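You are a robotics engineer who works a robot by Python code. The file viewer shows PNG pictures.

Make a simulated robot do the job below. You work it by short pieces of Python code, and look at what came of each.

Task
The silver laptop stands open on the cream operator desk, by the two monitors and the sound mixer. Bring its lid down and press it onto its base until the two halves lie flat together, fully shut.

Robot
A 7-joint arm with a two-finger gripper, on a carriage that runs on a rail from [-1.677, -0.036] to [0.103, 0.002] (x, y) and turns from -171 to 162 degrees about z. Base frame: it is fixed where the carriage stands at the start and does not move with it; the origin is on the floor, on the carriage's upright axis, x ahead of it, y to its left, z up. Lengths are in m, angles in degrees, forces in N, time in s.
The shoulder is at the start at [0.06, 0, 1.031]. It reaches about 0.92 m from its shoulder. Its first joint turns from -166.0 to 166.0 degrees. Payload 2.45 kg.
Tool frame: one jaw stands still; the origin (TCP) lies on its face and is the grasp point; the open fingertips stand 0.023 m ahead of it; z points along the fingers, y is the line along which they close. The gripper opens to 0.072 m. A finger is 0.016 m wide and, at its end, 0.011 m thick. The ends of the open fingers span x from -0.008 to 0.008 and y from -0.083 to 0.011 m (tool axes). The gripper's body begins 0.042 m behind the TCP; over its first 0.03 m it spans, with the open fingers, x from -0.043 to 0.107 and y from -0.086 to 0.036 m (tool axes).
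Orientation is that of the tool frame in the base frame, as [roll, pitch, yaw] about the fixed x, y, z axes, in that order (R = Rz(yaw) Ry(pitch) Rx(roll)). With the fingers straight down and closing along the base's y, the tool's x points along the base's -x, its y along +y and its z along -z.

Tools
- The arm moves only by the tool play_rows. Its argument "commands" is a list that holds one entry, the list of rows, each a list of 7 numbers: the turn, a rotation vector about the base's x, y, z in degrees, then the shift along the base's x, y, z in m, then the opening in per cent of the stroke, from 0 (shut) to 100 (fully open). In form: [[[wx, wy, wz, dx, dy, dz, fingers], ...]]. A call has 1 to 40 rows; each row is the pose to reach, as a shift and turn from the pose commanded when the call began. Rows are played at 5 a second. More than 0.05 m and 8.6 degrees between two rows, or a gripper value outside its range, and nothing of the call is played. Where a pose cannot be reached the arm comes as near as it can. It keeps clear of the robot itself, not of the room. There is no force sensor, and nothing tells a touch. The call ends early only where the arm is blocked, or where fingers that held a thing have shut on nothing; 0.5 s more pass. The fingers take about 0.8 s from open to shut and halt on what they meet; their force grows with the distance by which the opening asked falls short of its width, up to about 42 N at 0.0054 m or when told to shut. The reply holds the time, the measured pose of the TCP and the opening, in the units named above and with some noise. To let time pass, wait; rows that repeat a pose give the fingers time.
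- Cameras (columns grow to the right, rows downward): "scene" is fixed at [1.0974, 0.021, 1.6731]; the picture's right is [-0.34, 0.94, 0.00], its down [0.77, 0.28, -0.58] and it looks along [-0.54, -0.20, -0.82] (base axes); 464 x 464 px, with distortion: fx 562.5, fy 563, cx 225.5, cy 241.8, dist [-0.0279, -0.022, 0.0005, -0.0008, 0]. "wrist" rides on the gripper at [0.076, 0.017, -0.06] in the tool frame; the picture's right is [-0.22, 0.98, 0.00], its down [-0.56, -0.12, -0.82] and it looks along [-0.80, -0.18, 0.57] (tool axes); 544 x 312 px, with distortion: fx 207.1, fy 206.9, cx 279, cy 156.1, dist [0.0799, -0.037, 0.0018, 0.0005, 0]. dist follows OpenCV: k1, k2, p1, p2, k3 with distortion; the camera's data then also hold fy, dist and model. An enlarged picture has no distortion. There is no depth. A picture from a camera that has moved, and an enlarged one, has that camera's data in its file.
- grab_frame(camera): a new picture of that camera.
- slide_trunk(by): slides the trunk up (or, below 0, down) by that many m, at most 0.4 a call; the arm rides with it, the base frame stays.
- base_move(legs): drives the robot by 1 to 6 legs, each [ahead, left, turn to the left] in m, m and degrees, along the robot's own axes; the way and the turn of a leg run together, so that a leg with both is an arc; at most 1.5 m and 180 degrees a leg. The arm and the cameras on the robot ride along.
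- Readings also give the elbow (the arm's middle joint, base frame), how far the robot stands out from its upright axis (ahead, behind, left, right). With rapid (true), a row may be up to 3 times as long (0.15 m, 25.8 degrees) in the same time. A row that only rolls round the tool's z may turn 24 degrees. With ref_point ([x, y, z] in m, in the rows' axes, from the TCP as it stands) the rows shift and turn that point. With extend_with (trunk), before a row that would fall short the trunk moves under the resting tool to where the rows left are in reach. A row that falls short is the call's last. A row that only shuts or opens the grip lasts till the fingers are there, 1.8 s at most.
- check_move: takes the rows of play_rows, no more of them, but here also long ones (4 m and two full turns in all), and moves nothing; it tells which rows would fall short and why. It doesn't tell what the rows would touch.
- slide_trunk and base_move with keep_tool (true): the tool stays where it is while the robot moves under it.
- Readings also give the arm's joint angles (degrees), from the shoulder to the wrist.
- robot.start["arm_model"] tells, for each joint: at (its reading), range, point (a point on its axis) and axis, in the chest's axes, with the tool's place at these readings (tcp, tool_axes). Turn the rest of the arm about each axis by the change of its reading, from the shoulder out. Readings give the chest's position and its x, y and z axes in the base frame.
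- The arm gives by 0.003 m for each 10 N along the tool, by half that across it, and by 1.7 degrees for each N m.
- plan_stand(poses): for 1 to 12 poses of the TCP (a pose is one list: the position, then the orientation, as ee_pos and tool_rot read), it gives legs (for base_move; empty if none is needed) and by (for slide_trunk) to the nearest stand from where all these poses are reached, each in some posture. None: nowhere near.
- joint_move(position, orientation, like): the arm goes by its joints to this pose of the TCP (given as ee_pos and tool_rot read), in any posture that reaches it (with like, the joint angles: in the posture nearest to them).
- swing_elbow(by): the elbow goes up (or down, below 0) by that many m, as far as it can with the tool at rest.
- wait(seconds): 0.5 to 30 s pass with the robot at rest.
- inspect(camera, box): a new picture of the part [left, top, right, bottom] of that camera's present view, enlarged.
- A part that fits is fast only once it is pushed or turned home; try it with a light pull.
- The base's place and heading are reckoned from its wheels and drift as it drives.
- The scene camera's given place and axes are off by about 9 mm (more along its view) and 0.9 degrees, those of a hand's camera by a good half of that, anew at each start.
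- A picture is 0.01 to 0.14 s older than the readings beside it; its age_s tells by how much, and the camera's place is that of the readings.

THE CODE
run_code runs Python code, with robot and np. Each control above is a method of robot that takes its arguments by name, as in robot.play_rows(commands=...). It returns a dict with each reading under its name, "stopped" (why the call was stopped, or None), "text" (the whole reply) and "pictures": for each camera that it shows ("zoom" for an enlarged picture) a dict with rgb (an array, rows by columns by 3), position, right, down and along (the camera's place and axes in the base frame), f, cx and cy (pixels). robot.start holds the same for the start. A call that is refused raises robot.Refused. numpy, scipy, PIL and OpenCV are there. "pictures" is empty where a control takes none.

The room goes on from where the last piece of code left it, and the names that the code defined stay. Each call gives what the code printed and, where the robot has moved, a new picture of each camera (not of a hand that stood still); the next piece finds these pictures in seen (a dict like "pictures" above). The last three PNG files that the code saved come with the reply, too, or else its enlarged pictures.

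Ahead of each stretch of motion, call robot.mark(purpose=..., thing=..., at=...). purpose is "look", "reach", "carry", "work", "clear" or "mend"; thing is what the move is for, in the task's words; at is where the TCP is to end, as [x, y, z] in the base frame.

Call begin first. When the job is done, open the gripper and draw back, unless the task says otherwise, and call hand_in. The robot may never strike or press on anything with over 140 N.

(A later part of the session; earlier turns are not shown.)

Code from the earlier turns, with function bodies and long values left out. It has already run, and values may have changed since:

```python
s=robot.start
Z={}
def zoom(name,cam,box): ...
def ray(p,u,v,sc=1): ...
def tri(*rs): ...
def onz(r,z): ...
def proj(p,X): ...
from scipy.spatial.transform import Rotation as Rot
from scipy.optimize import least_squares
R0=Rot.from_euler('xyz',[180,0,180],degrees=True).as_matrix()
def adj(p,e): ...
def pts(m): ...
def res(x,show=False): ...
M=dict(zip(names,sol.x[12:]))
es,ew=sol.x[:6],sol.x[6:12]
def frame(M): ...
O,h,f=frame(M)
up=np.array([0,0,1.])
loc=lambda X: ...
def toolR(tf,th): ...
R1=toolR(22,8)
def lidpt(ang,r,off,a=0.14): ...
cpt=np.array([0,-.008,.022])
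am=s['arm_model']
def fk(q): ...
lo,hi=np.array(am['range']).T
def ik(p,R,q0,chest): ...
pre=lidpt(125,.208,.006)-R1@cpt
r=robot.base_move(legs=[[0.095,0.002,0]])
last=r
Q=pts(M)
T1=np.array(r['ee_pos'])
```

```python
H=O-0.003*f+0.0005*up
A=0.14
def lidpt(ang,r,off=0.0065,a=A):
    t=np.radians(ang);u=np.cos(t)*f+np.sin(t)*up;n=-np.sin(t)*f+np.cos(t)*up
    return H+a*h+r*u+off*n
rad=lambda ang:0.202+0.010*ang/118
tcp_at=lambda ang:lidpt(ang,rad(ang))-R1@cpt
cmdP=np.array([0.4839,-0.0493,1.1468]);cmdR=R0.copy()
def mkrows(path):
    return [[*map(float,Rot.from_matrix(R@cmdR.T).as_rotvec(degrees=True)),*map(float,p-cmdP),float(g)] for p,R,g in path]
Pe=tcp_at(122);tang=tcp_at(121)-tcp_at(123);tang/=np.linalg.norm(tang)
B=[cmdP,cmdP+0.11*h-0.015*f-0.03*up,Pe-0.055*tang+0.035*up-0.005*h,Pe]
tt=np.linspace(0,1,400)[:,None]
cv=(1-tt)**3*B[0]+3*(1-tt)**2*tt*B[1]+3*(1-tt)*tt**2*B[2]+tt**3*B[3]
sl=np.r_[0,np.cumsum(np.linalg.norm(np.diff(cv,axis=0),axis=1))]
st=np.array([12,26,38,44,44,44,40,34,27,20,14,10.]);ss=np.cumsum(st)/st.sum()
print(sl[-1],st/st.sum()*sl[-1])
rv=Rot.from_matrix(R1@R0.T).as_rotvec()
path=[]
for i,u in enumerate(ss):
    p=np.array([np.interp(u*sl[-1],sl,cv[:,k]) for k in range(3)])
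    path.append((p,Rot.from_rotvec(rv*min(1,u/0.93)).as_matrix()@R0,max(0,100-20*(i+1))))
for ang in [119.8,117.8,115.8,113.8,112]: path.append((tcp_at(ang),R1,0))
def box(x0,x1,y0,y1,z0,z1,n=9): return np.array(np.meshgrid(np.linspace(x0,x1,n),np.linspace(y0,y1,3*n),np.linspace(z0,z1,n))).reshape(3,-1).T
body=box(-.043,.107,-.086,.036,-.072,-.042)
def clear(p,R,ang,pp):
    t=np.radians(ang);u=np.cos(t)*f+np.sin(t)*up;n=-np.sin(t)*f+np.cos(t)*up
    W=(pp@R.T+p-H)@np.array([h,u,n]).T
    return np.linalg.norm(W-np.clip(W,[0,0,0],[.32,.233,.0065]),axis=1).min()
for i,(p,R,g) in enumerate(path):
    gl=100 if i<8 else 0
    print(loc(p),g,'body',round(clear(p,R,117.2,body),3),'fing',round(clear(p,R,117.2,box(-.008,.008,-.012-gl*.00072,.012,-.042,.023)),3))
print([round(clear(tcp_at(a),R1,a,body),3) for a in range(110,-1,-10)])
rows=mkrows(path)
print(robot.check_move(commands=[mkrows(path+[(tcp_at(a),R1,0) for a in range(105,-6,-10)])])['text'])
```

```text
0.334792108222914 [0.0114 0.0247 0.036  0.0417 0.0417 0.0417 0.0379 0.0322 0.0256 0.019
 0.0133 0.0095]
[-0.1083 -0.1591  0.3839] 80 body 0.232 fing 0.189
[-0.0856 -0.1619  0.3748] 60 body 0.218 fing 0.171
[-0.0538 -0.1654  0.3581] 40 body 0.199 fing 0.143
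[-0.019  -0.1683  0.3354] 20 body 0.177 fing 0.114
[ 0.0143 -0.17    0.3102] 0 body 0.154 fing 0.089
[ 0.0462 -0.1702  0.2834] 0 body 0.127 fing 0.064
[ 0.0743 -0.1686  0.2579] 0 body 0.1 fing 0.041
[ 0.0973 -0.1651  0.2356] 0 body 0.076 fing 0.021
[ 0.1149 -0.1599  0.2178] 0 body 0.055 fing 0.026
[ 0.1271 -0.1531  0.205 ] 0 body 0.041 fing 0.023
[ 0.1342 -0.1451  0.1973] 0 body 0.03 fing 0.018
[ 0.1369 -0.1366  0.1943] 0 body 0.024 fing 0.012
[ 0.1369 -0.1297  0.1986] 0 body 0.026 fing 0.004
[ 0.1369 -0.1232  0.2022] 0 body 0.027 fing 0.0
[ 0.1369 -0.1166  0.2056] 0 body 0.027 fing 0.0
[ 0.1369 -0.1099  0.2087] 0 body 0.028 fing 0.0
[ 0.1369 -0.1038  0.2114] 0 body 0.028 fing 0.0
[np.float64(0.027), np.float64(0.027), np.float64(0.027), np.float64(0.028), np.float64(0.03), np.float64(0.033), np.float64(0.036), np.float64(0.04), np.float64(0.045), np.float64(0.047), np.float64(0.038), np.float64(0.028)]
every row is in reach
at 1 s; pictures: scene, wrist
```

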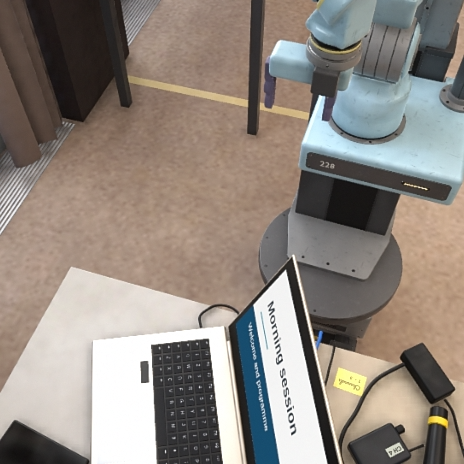

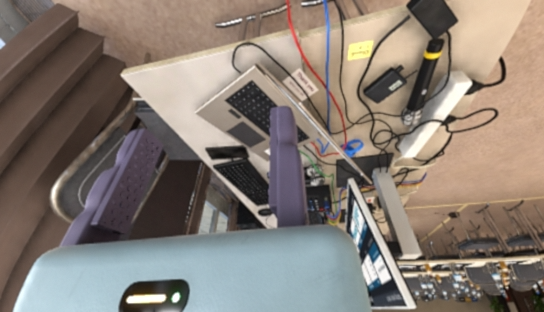

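```python
def play(path,**kw):
    global cmdP,cmdR,last
    last=robot.play_rows(commands=[mkrows(path)],**kw)
    print(last['text'])
    if last['stopped'] is None: cmdP,cmdR=path[-1][0].copy(),path[-1][1].copy()
    print('stopped',last['stopped'],'measured - commanded (h,f,up) mm',(loc(np.array(last['ee_pos']))-loc(path[-1][0]))*1000)
    return last
fl=lambda p:[float(v) for v in p]
robot.mark(purpose='reach',thing='the lid of the silver laptop',at=fl(path[12][0]))
r=play(path[:13])
if r['stopped'] is None and np.linalg.norm(np.array(r['ee_pos'])-cmdP)<0.004:
    pics_pre=r['pictures']
    robot.mark(purpose='work',thing='the lid of the silver laptop',at=fl(tcp_at(0)))
    r=play([(tcp_at(a),R1,0) for a in [118.5,116.8,114.8,112.8,111]])
    zoom('s5','scene',[70,240,294,464])
```

```text
time_s: 4.4
ee_pos: [0.7258, 0.0364, 0.9581]
tool_rot: [-158.1, 7.4, -151.5]
grip_width: 0.0001
joint angles: [-12.3, 37.1, -4.5, 98.9, -39.1, 38.3, -4.7]
elbow: [0.4219, 0.0564, 1.3301]
joints allow a turn about the tool's z of: [310.0, -180.0]
trunk travel left (down, up): [-0.514, 0.076]
robot x, y, heading: [0.0937, 0.0021, 0.0]
stands out: [0.671, 1.983, 0.222, 0.219]
chest position: [0.092, 0.0022, 1.0312]
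chest axes: [[1.0, 0.0, 0.0], [0.0, 1.0, -0.0001], [0.0, 0.0001, 1.0]]
stopped None measured - commanded (h,f,up) mm [-0.8504 -0.5464 -0.0161]
time_s: 5.8
ee_pos: [0.7382, 0.0102, 0.9709]
tool_rot: [-158.1, 7.5, -151.6]
grip_width: 0.0001
joint angles: [-8.2, 36.9, -3.1, 96.2, -38.2, 40.4, -10.2]
elbow: [0.4264, 0.0399, 1.3307]
joints allow a turn about the tool's z of: [310.0, -180.0]
trunk travel left (down, up): [-0.514, 0.076]
robot x, y, heading: [0.0937, 0.0021, 0.0]
stands out: [0.684, 1.983, 0.223, 0.219]
chest position: [0.0919, 0.0023, 1.0312]
chest axes: [[1.0, 0.0001, 0.0001], [-0.0001, 1.0, -0.0002], [-0.0001, 0.0002, 1.0]]
stopped None measured - commanded (h,f,up) mm [-1.0108 -0.8057 -1.3836]
s5 {'position': array([1.0974, 0.021 , 1.6731]), 'right': array([-0.3418,  0.9398,  0.    ]), 'down': array([ 0.7675,  0.2792, -0.577 ]), 'along': array([-0.5423, -0.1972, -0.8167]), 'f': 1157.8, 'cx': 322.0, 'cy': 3.7, 'age_s': 0.062, 'rgb': (464, 464, 3)}
at 6 s; pictures: scene, wrist, s5.png
```

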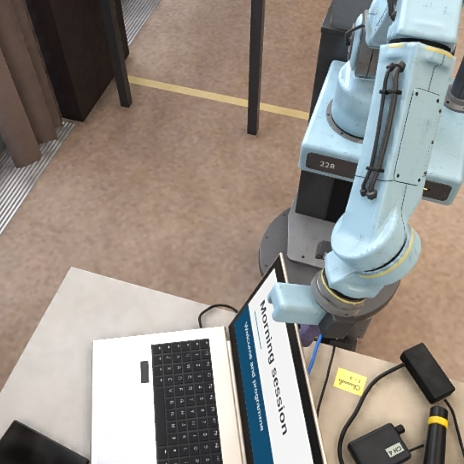

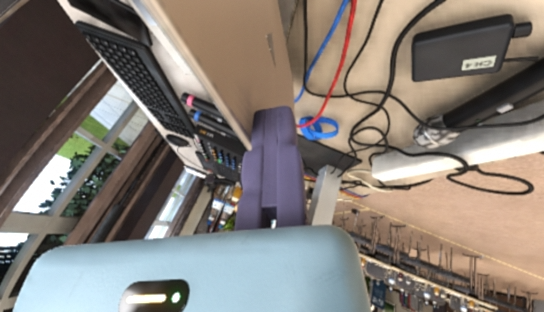

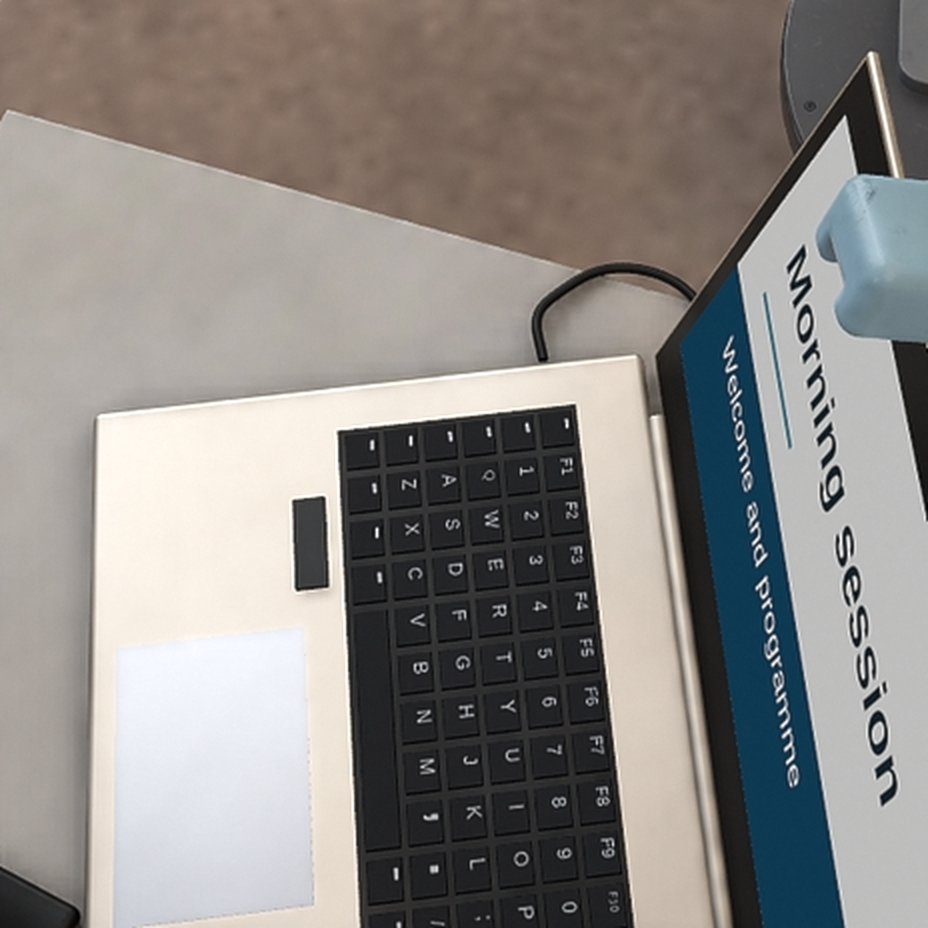

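```python
angs=[109,105.5]+list(np.arange(100.5,14,-5.5))+[13,9,5.8,3.4,1.7,0.5]
print(angs)
robot.mark(purpose='work',thing='the lid of the silver laptop',at=fl(tcp_at(0)))
r=play([(tcp_at(a),R1,0) for a in angs])
zoom('s6','scene',[70,240,294,464])
zoom('w6','wrist',[130,0,430,190])
```

```text
[109, 105.5, np.float64(100.5), np.float64(95.0), np.float64(89.5), np.float64(84.0), np.float64(78.5), np.float64(73.0), np.float64(67.5), np.float64(62.0), np.float64(56.5), np.float64(51.0), np.float64(45.5), np.float64(40.0), np.float64(34.5), np.float64(29.0), np.float64(23.5), np.float64(18.0), 13, 9, 5.8, 3.4, 1.7, 0.5]
time_s: 11.1
ee_pos: [0.8636, -0.2464, 0.7891]
tool_rot: [-158.0, 7.6, -151.5]
grip_width: 0.0001
joint angles: [18.0, 73.6, 3.2, 51.4, -33.2, 41.7, -39.5]
elbow: [0.5321, -0.1199, 1.1089]
joints allow a turn about the tool's z of: [260.0, -140.0]
trunk travel left (down, up): [-0.514, 0.076]
robot x, y, heading: [0.0937, 0.0021, 0.0]
stands out: [0.809, 1.983, 0.223, 0.312]
chest position: [0.0916, 0.0023, 1.0313]
chest axes: [[1.0, 0.0, 0.0004], [0.0, 1.0, -0.0001], [-0.0004, 0.0001, 1.0]]
stopped None measured - commanded (h,f,up) mm [0.9837 0.9821 3.5894]
s6 {'position': array([1.0974, 0.021 , 1.6731]), 'right': array([-0.3418,  0.9398,  0.    ]), 'down': array([ 0.7675,  0.2792, -0.577 ]), 'along': array([-0.5423, -0.1972, -0.8167]), 'f': 1157.8, 'cx': 322.0, 'cy': 3.7, 'age_s': 0.062, 'rgb': (464, 464, 3)}
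w6 {'position': array([ 0.7729, -0.2521,  0.828 ]), 'right': array([-0.1998,  0.9206, -0.3354]), 'down': array([0.3026, 0.3834, 0.8726]), 'along': array([ 0.932 ,  0.0728, -0.3551]), 'f': 349.7, 'cx': 270.6, 'cy': 256.4, 'age_s': 0.03, 'rgb': (314, 544, 3)}
at 11 s; pictures: scene, wrist, s6.png, w6.png
```

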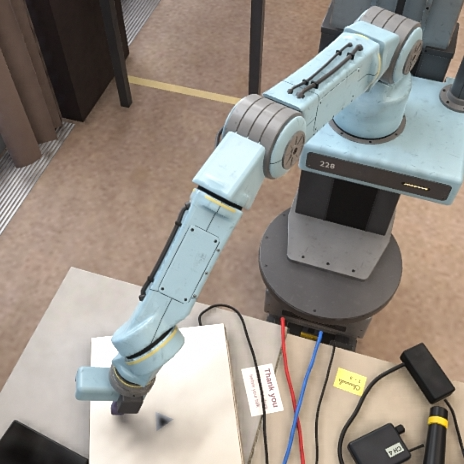

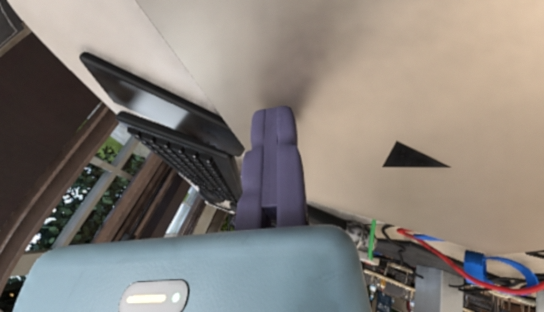

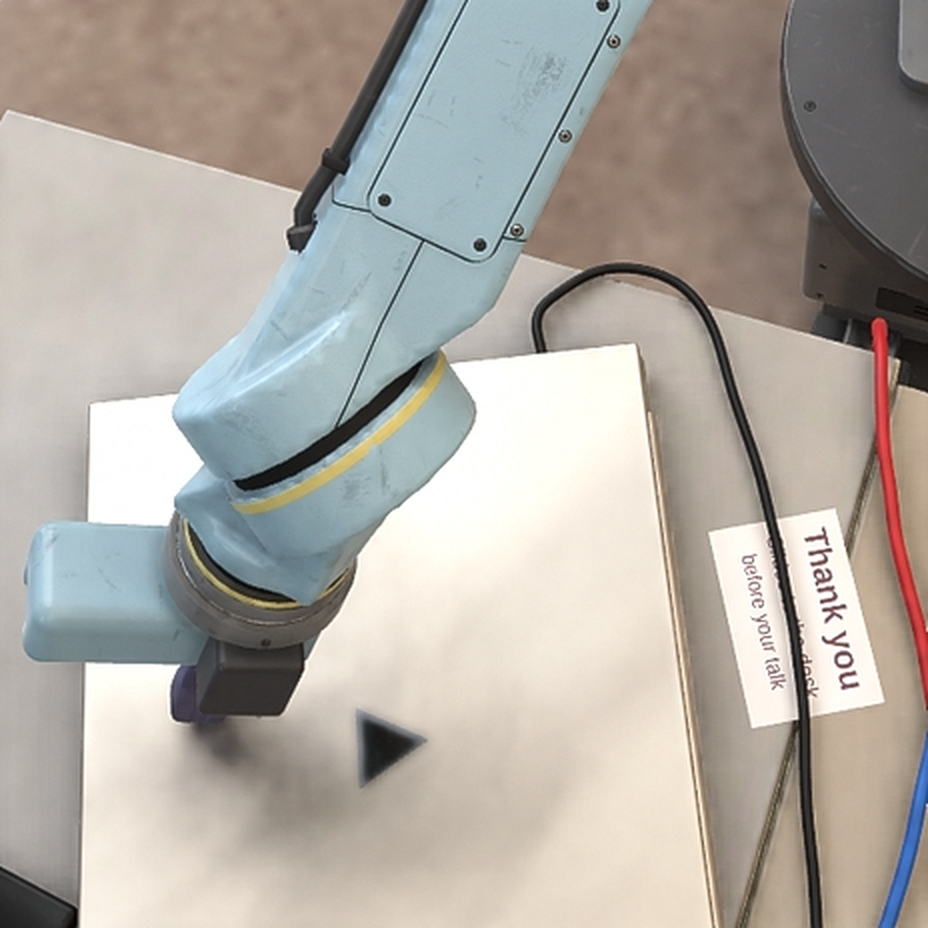

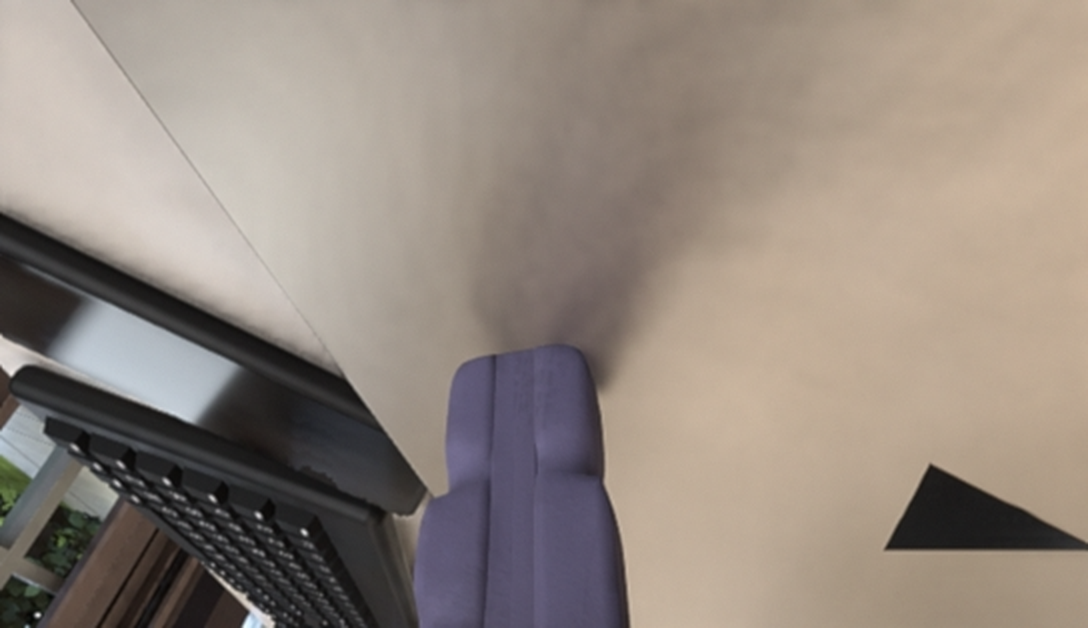

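```python
ps=adj(Z['s6'],es);pw=adj(Z['w6'],ew)
def ona(rr,a=0):
    o,d=rr;return o+d*(a-(o-O)@h)/(d@h)
for nm,uv in [('lidFL',(90,404)),('lidRL',(636,344)),('baseFL',(97,414)),('baseRL',(640,354))]: print(nm,loc(ona(ray(ps,*uv,2))))
for a,b in [((357,708),(931,464)),((361,787),(885,549))]:
    X,e=tri(ray(ps,*a,2),ray(pw,*b,2));print(loc(X),X,e)
X,e=tri(ray(ps,428,740,2),ray(adj(seen['wrist'],ew),451,167));print(loc(X),X,e)
Rm=Rot.from_euler('xyz',last['tool_rot'],degrees=True).as_matrix()
for pt in [(.008,.008,.023),(0,.004,.023),(0,0,.023),(0,-.008,.022)]: print(pt,loc(np.array(last['ee_pos'])+Rm@pt))
print(fk(np.array(last['joint angles']))[0]+last['chest position'],last['ee_pos'],cmdP)
zoom('s7','scene',[70,320,150,400])
zoom('s8','scene',[85,375,165,455])
```

```text
lidFL [-0.      0.2342  0.0104]
lidRL [0.     0.0016 0.0094]
baseFL [-0.      0.2333  0.0005]
baseRL [-0.      0.     -0.0003]
[0.1434 0.13   0.0079] [ 0.845  -0.195   0.7675] [0.001921503897683993, 0.0019215038976838842]
[0.1739 0.1299 0.0072] [ 0.8725 -0.1817  0.7667] [0.001848542737400171, 0.0018485427374001914]
[0.1594 0.1035 0.0068] [ 0.8479 -0.1642  0.7663] [0.0022471560860704305, 0.002247156086070287]
(0.008, 0.008, 0.023) [0.1333 0.1858 0.0044]
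(0, 0.004, 0.023) [0.1412 0.1891 0.0069]
(0, 0, 0.023) [0.1412 0.1928 0.0084]
(0, -0.008, 0.022) [0.141  0.1999 0.0123]
[ 0.862  -0.2451  0.788 ] [0.8636, -0.2464, 0.7891] [ 0.8623 -0.2459  0.7855]
s7 {'position': array([1.0974, 0.021 , 1.6731]), 'right': array([-0.3418,  0.9398,  0.    ]), 'down': array([ 0.7675,  0.2792, -0.577 ]), 'along': array([-0.5423, -0.1972, -0.8167]), 'f': 3242.0, 'cx': 899.3, 'cy': -450.8, 'age_s': 0.062, 'rgb': (464, 464, 3)}
s8 {'position': array([1.0974, 0.021 , 1.6731]), 'right': array([-0.3418,  0.9398,  0.    ]), 'down': array([ 0.7675,  0.2792, -0.577 ]), 'along': array([-0.5423, -0.1972, -0.8167]), 'f': 3224.8, 'cx': 810.3, 'cy': -764.1, 'age_s': 0.062, 'rgb': (464, 464, 3)}
at 11 s; pictures: s7.png, s8.png
```

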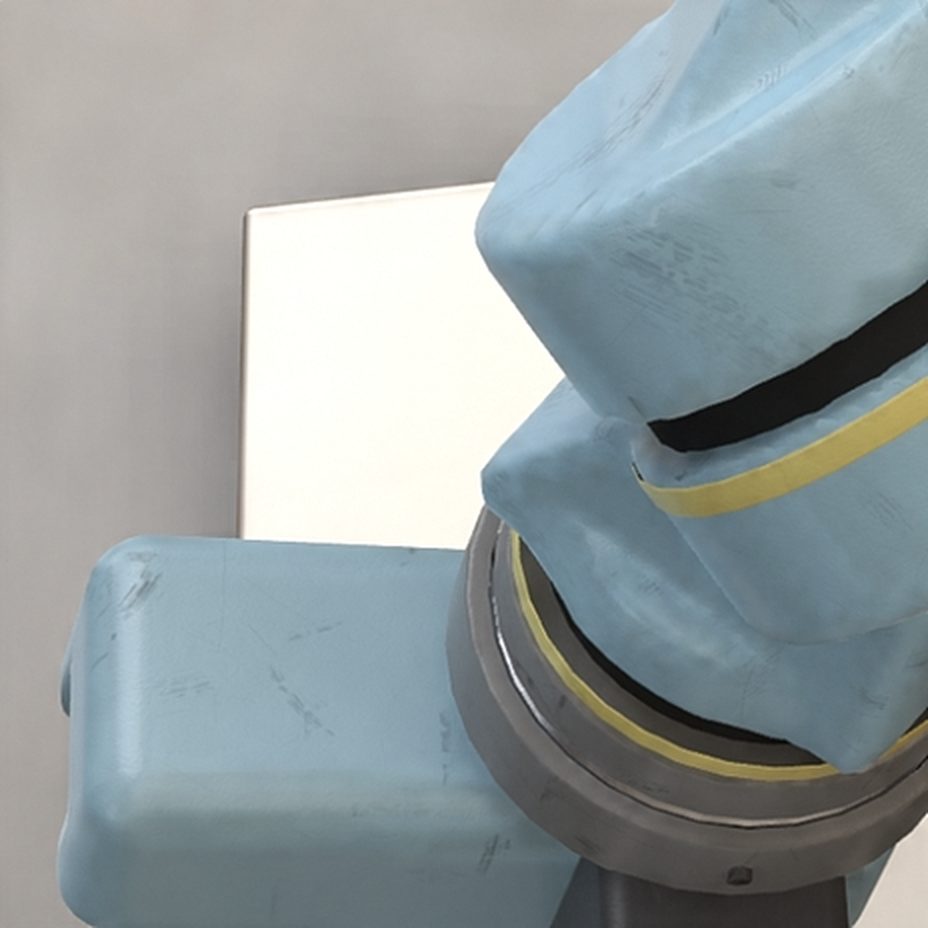

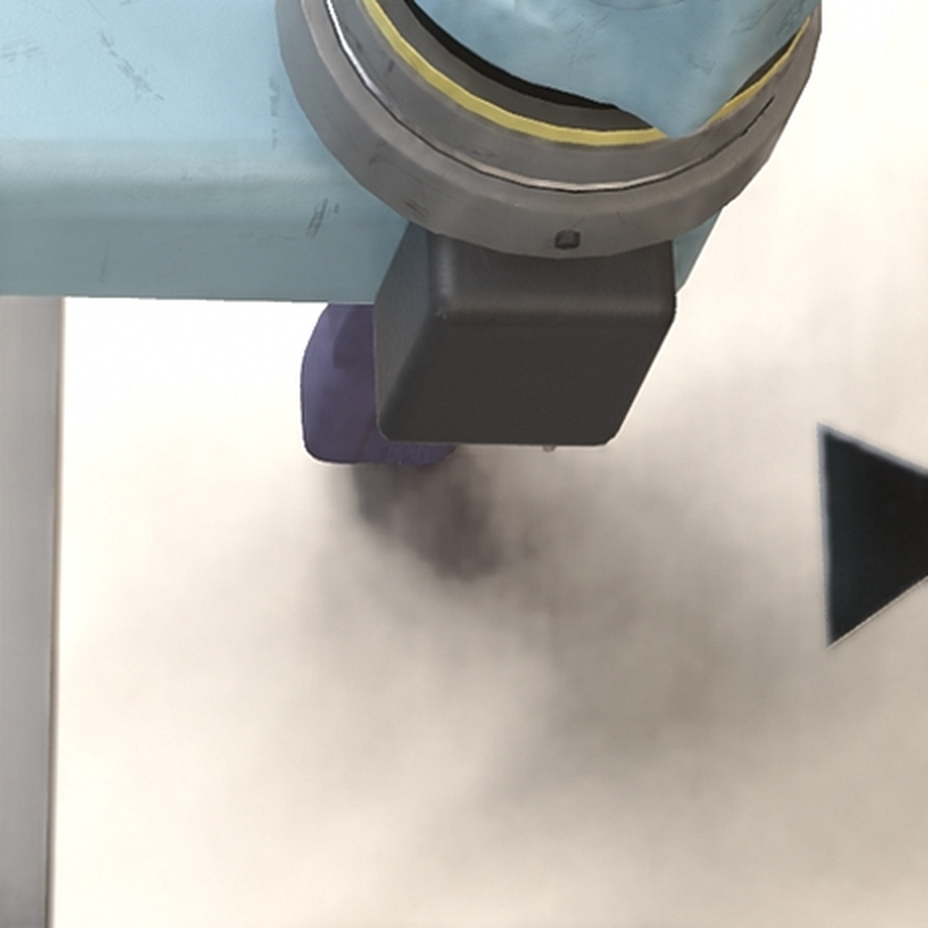

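```python
p0=cmdP.copy();before=np.array(last['ee_pos'])
robot.mark(purpose='work',thing='the lid of the silver laptop',at=fl(p0-0.004*up))
r=play([(p0-d*up,R1,0) for d in [0.002,0.004,0.004]])
print('moved mm',(np.array(r['ee_pos'])-before)*1000)
zoom('s9','scene',[70,320,150,400])
zoom('w7','wrist',[130,0,430,190])
```

```text
time_s: 11.8
ee_pos: [0.8633, -0.2462, 0.7868]
tool_rot: [-157.9, 7.8, -151.4]
grip_width: 0.0001
joint angles: [18.1, 73.7, 3.2, 51.4, -33.1, 41.5, -39.4]
elbow: [0.5347, -0.121, 1.1096]
joints allow a turn about the tool's z of: [260.0, -140.0]
trunk travel left (down, up): [-0.514, 0.076]
robot x, y, heading: [0.0937, 0.0021, 0.0]
stands out: [0.808, 1.983, 0.223, 0.312]
chest position: [0.0913, 0.0025, 1.0314]
chest axes: [[1.0, 0.0002, 0.0008], [-0.0002, 1.0, -0.0004], [-0.0008, 0.0004, 1.0]]
stopped None measured - commanded (h,f,up) mm [0.7998 0.672  5.2894]
moved mm [-0.3  0.2 -2.3]
s9 {'position': array([1.0974, 0.021 , 1.6731]), 'right': array([-0.3418,  0.9398,  0.    ]), 'down': array([ 0.7675,  0.2792, -0.577 ]), 'along': array([-0.5423, -0.1972, -0.8167]), 'f': 3242.0, 'cx': 899.3, 'cy': -450.8, 'age_s': 0.081, 'rgb': (464, 464, 3)}
w7 {'position': array([ 0.7712, -0.2526,  0.827 ]), 'right': array([-0.2009,  0.9203, -0.336 ]), 'down': array([0.2992, 0.3842, 0.8734]), 'along': array([ 0.9328,  0.075 , -0.3526]), 'f': 349.7, 'cx': 270.6, 'cy': 256.4, 'age_s': 0.049, 'rgb': (314, 544, 3)}
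at 12 s; pictures: scene, wrist, s9.png, w7.png
```

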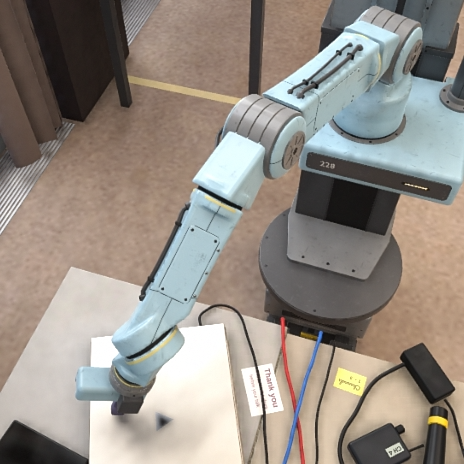

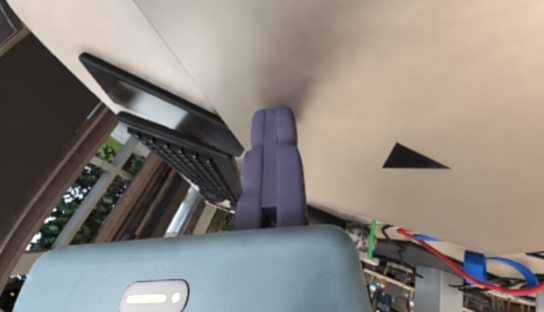

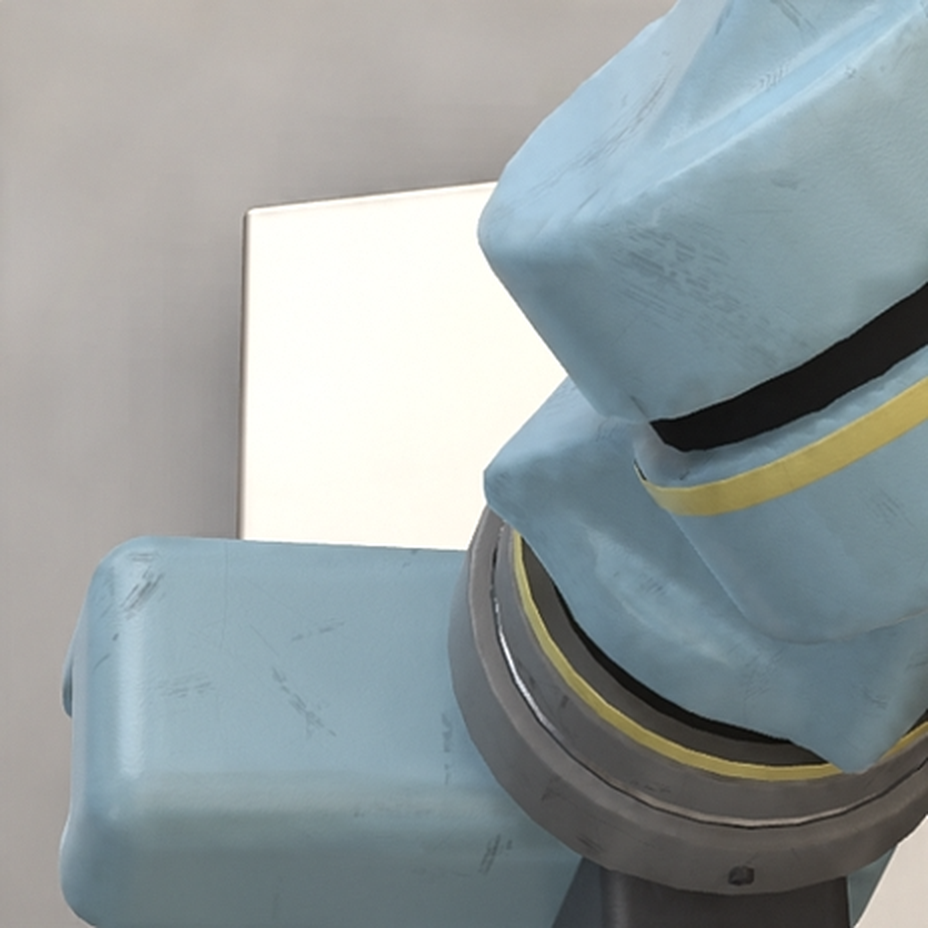

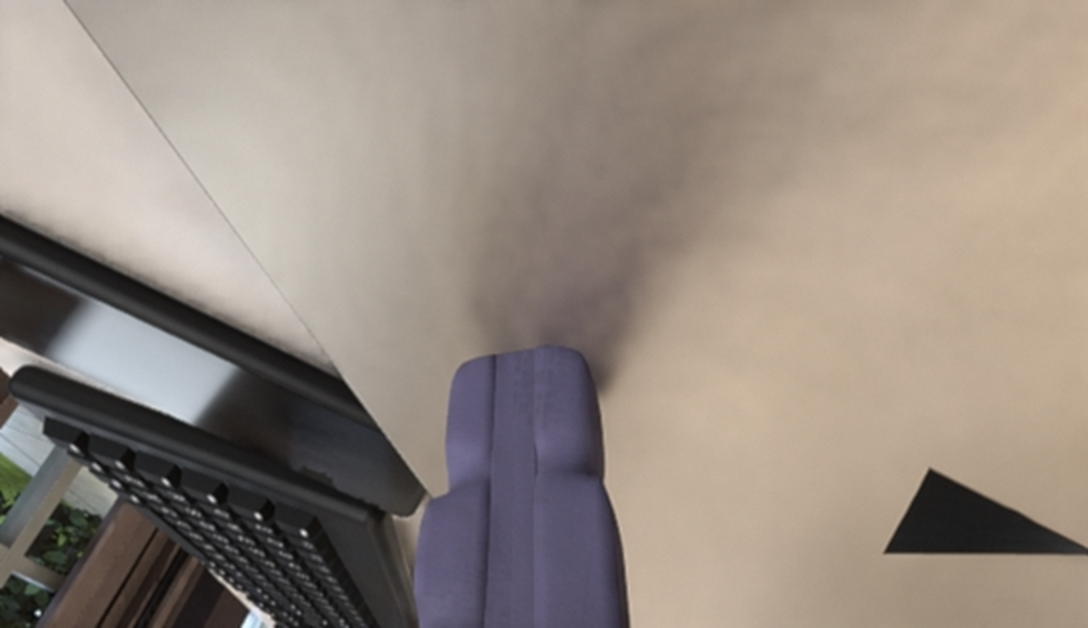

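```python
p0=cmdP.copy();Pe=O-0.12*h+0.10*f+0.19*up;R2=toolR(5,10)
B=[p0,p0+0.09*up,Pe+0.10*h+0.03*f-0.02*up,Pe]
cv=(1-tt)**3*B[0]+3*(1-tt)**2*tt*B[1]+3*(1-tt)*tt**2*B[2]+tt**3*B[3]
sl=np.r_[0,np.cumsum(np.linalg.norm(np.diff(cv,axis=0),axis=1))]
st=np.array([8,18,30,40,44,44,44,44,40,32,20,9.]);ss=np.cumsum(st)/st.sum()
rv=Rot.from_matrix(R2@R1.T).as_rotvec()
path=[(np.array([np.interp(u*sl[-1],sl,cv[:,k]) for k in range(3)]),Rot.from_rotvec(rv*max(0,(u-.07)/.93)).as_matrix()@R1,float(np.clip(20*(i-2),0,100))) for i,u in enumerate(ss)]
print(Pe,st/st.sum()*sl[-1])
ck=robot.check_move(commands=[mkrows(path)])['text'];print(ck)
if 'every row is in reach' in ck:
    robot.mark(purpose='clear',thing='the silver laptop',at=fl(Pe))
    r=play(path)
    pw=adj(r['pictures']['wrist'],ew) if 'wrist' in r['pictures'] else adj(robot.grab_frame(camera='wrist')['pictures']['wrist'],ew)
    a,b=proj(pw,Q['FL']),proj(pw,Q['RL']);print(a,b)
    zoom('s10','scene',[70,320,150,400])
    zoom('w8','wrist',[int(a[0]-20),int(a[1]-28),int(a[0]+78),int(a[1]+28)])
    zoom('w9','wrist',[int(b[0]-78),int(b[1]-28),int(b[0]+20),int(b[1]+28)])
```

```text
[ 0.5946 -0.282   0.9495] [0.0072 0.0163 0.0271 0.0362 0.0398 0.0398 0.0398 0.0398 0.0362 0.029
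 0.0181 0.0081]
every row is in reach
time_s: 14.8
ee_pos: [0.5952, -0.281, 0.9491]
tool_rot: [-175.0, 9.8, -153.4]
grip_width: 0.072
joint angles: [50.0, 35.0, 21.1, 106.1, -20.9, 37.0, -59.8]
elbow: [0.3338, -0.1912, 1.341]
joints allow a turn about the tool's z of: [360.0, -140.0]
trunk travel left (down, up): [-0.514, 0.076]
robot x, y, heading: [0.0937, 0.0021, 0.0]
stands out: [0.548, 1.983, 0.222, 0.364]
chest position: [0.092, 0.0021, 1.0313]
chest axes: [[1.0, 0.0, 0.0], [0.0, 1.0, 0.0], [0.0, 0.0, 1.0]]
stopped None measured - commanded (h,f,up) mm [ 0.9859 -0.5867 -0.4451]
[211.2182  77.2479] [381.3864  53.0545]
s10 {'position': array([1.0974, 0.021 , 1.6731]), 'right': array([-0.3418,  0.9398,  0.    ]), 'down': array([ 0.7675,  0.2792, -0.577 ]), 'along': array([-0.5423, -0.1972, -0.8167]), 'f': 3242.0, 'cx': 899.3, 'cy': -450.8, 'age_s': 0.091, 'rgb': (464, 464, 3)}
w8 {'position': array([ 0.5086, -0.3005,  0.9934]), 'right': array([-0.2304,  0.972 , -0.0455]), 'down': array([0.3911, 0.1353, 0.9104]), 'along': array([ 0.8911,  0.192 , -0.4113]), 'f': 1165.9, 'cx': 488.1, 'cy': 596.0, 'age_s': 0.025, 'rgb': (314, 544, 3)}
w9 {'position': array([ 0.5086, -0.3005,  0.9934]), 'right': array([-0.2304,  0.972 , -0.0455]), 'down': array([0.3911, 0.1353, 0.9104]), 'along': array([ 0.8911,  0.192 , -0.4113]), 'f': 1179.2, 'cx': -132.7, 'cy': 730.8, 'age_s': 0.025, 'rgb': (314, 544, 3)}
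at 15 s; pictures: scene, wrist, s10.png, w8.png, w9.png
```

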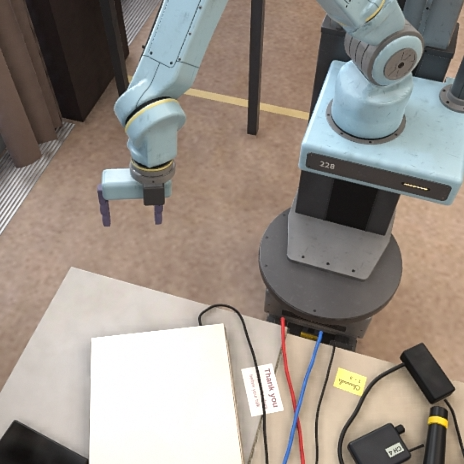

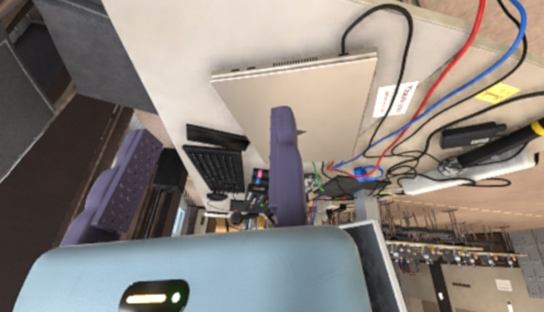

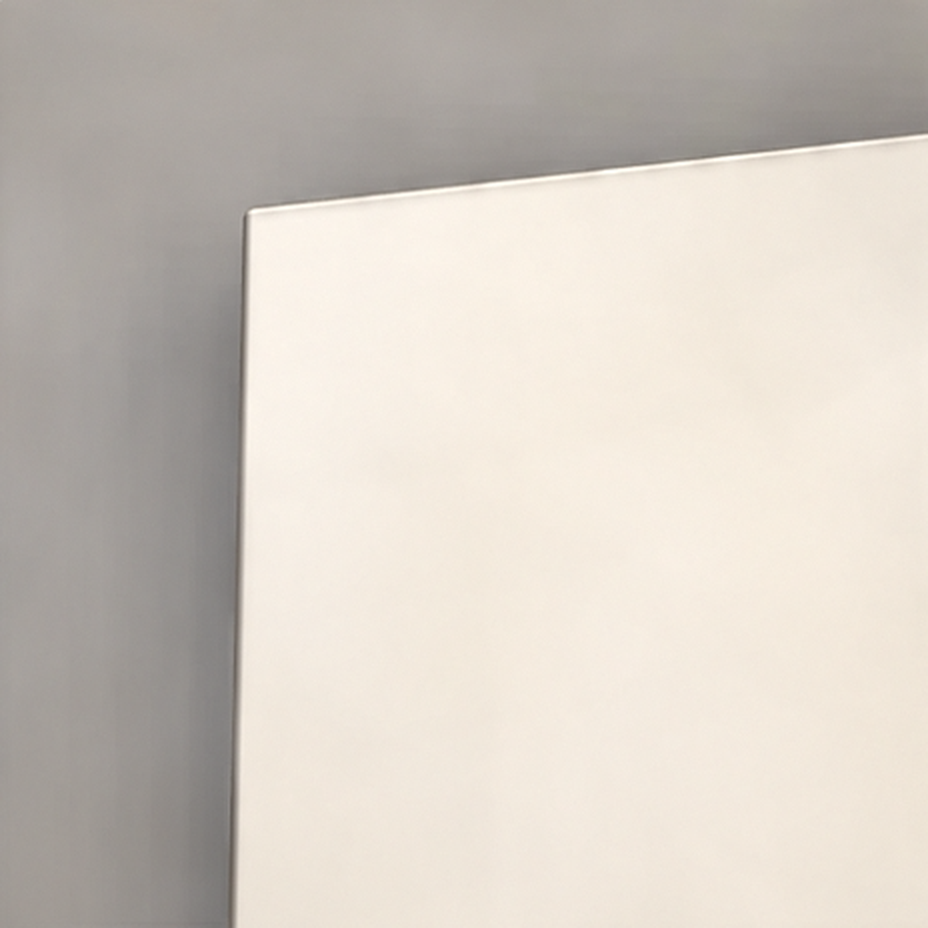

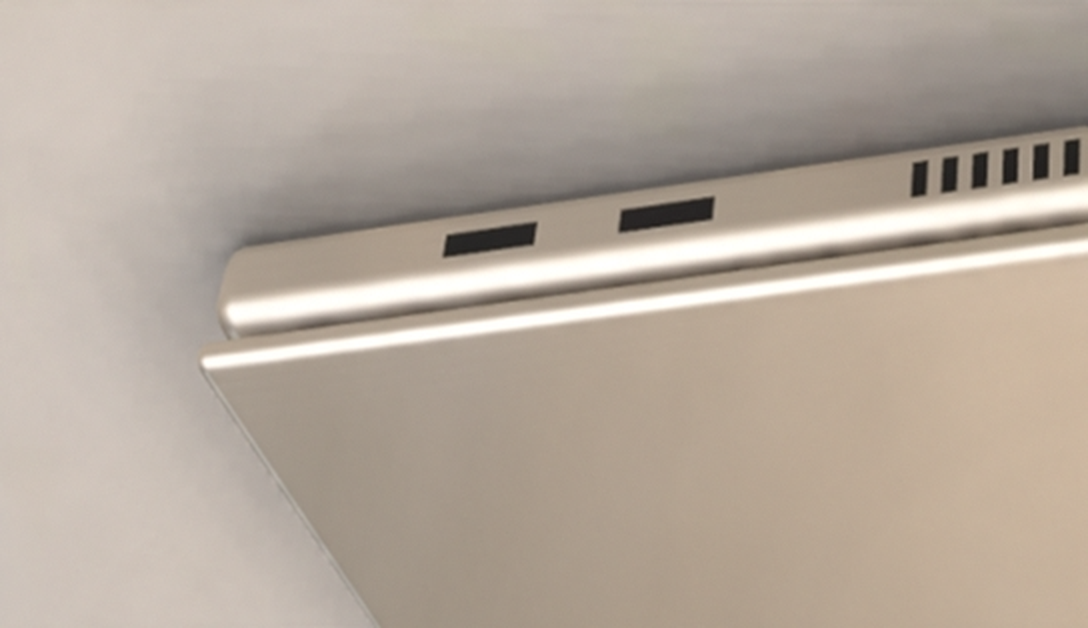

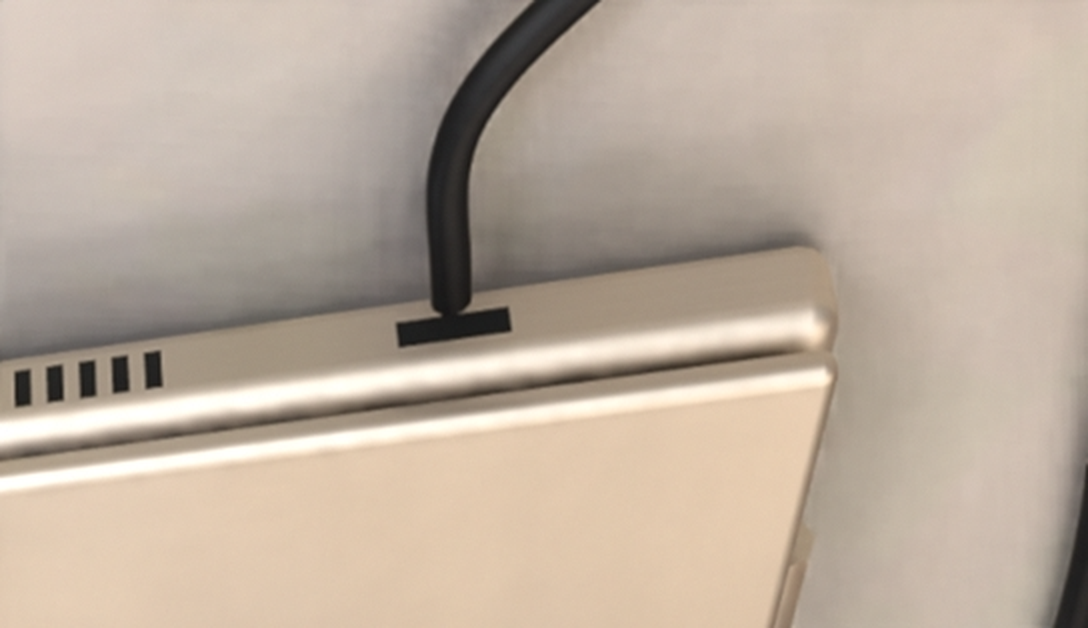

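```python
def gap(n,b,l):
    p=adj(Z[n],ew);return loc(ona(ray(p,*l,2)))[2]-loc(ona(ray(p,*b,2)))[2]
g1=gap('w8',(250,312),(235,359));g2=gap('w9',(800,326),(805,377))
print('edge-to-edge mm front, hinge',g1*1000,g2*1000,'angle',np.degrees((g1-g2)/.225))
```

```text
edge-to-edge mm front, hinge 8.183828634153677 7.931766836632659 angle 0.06418700966415787
at 15 s; pictures: none, as the robot has not moved
```

Request:
hand_in()

```text
Handed in.
```

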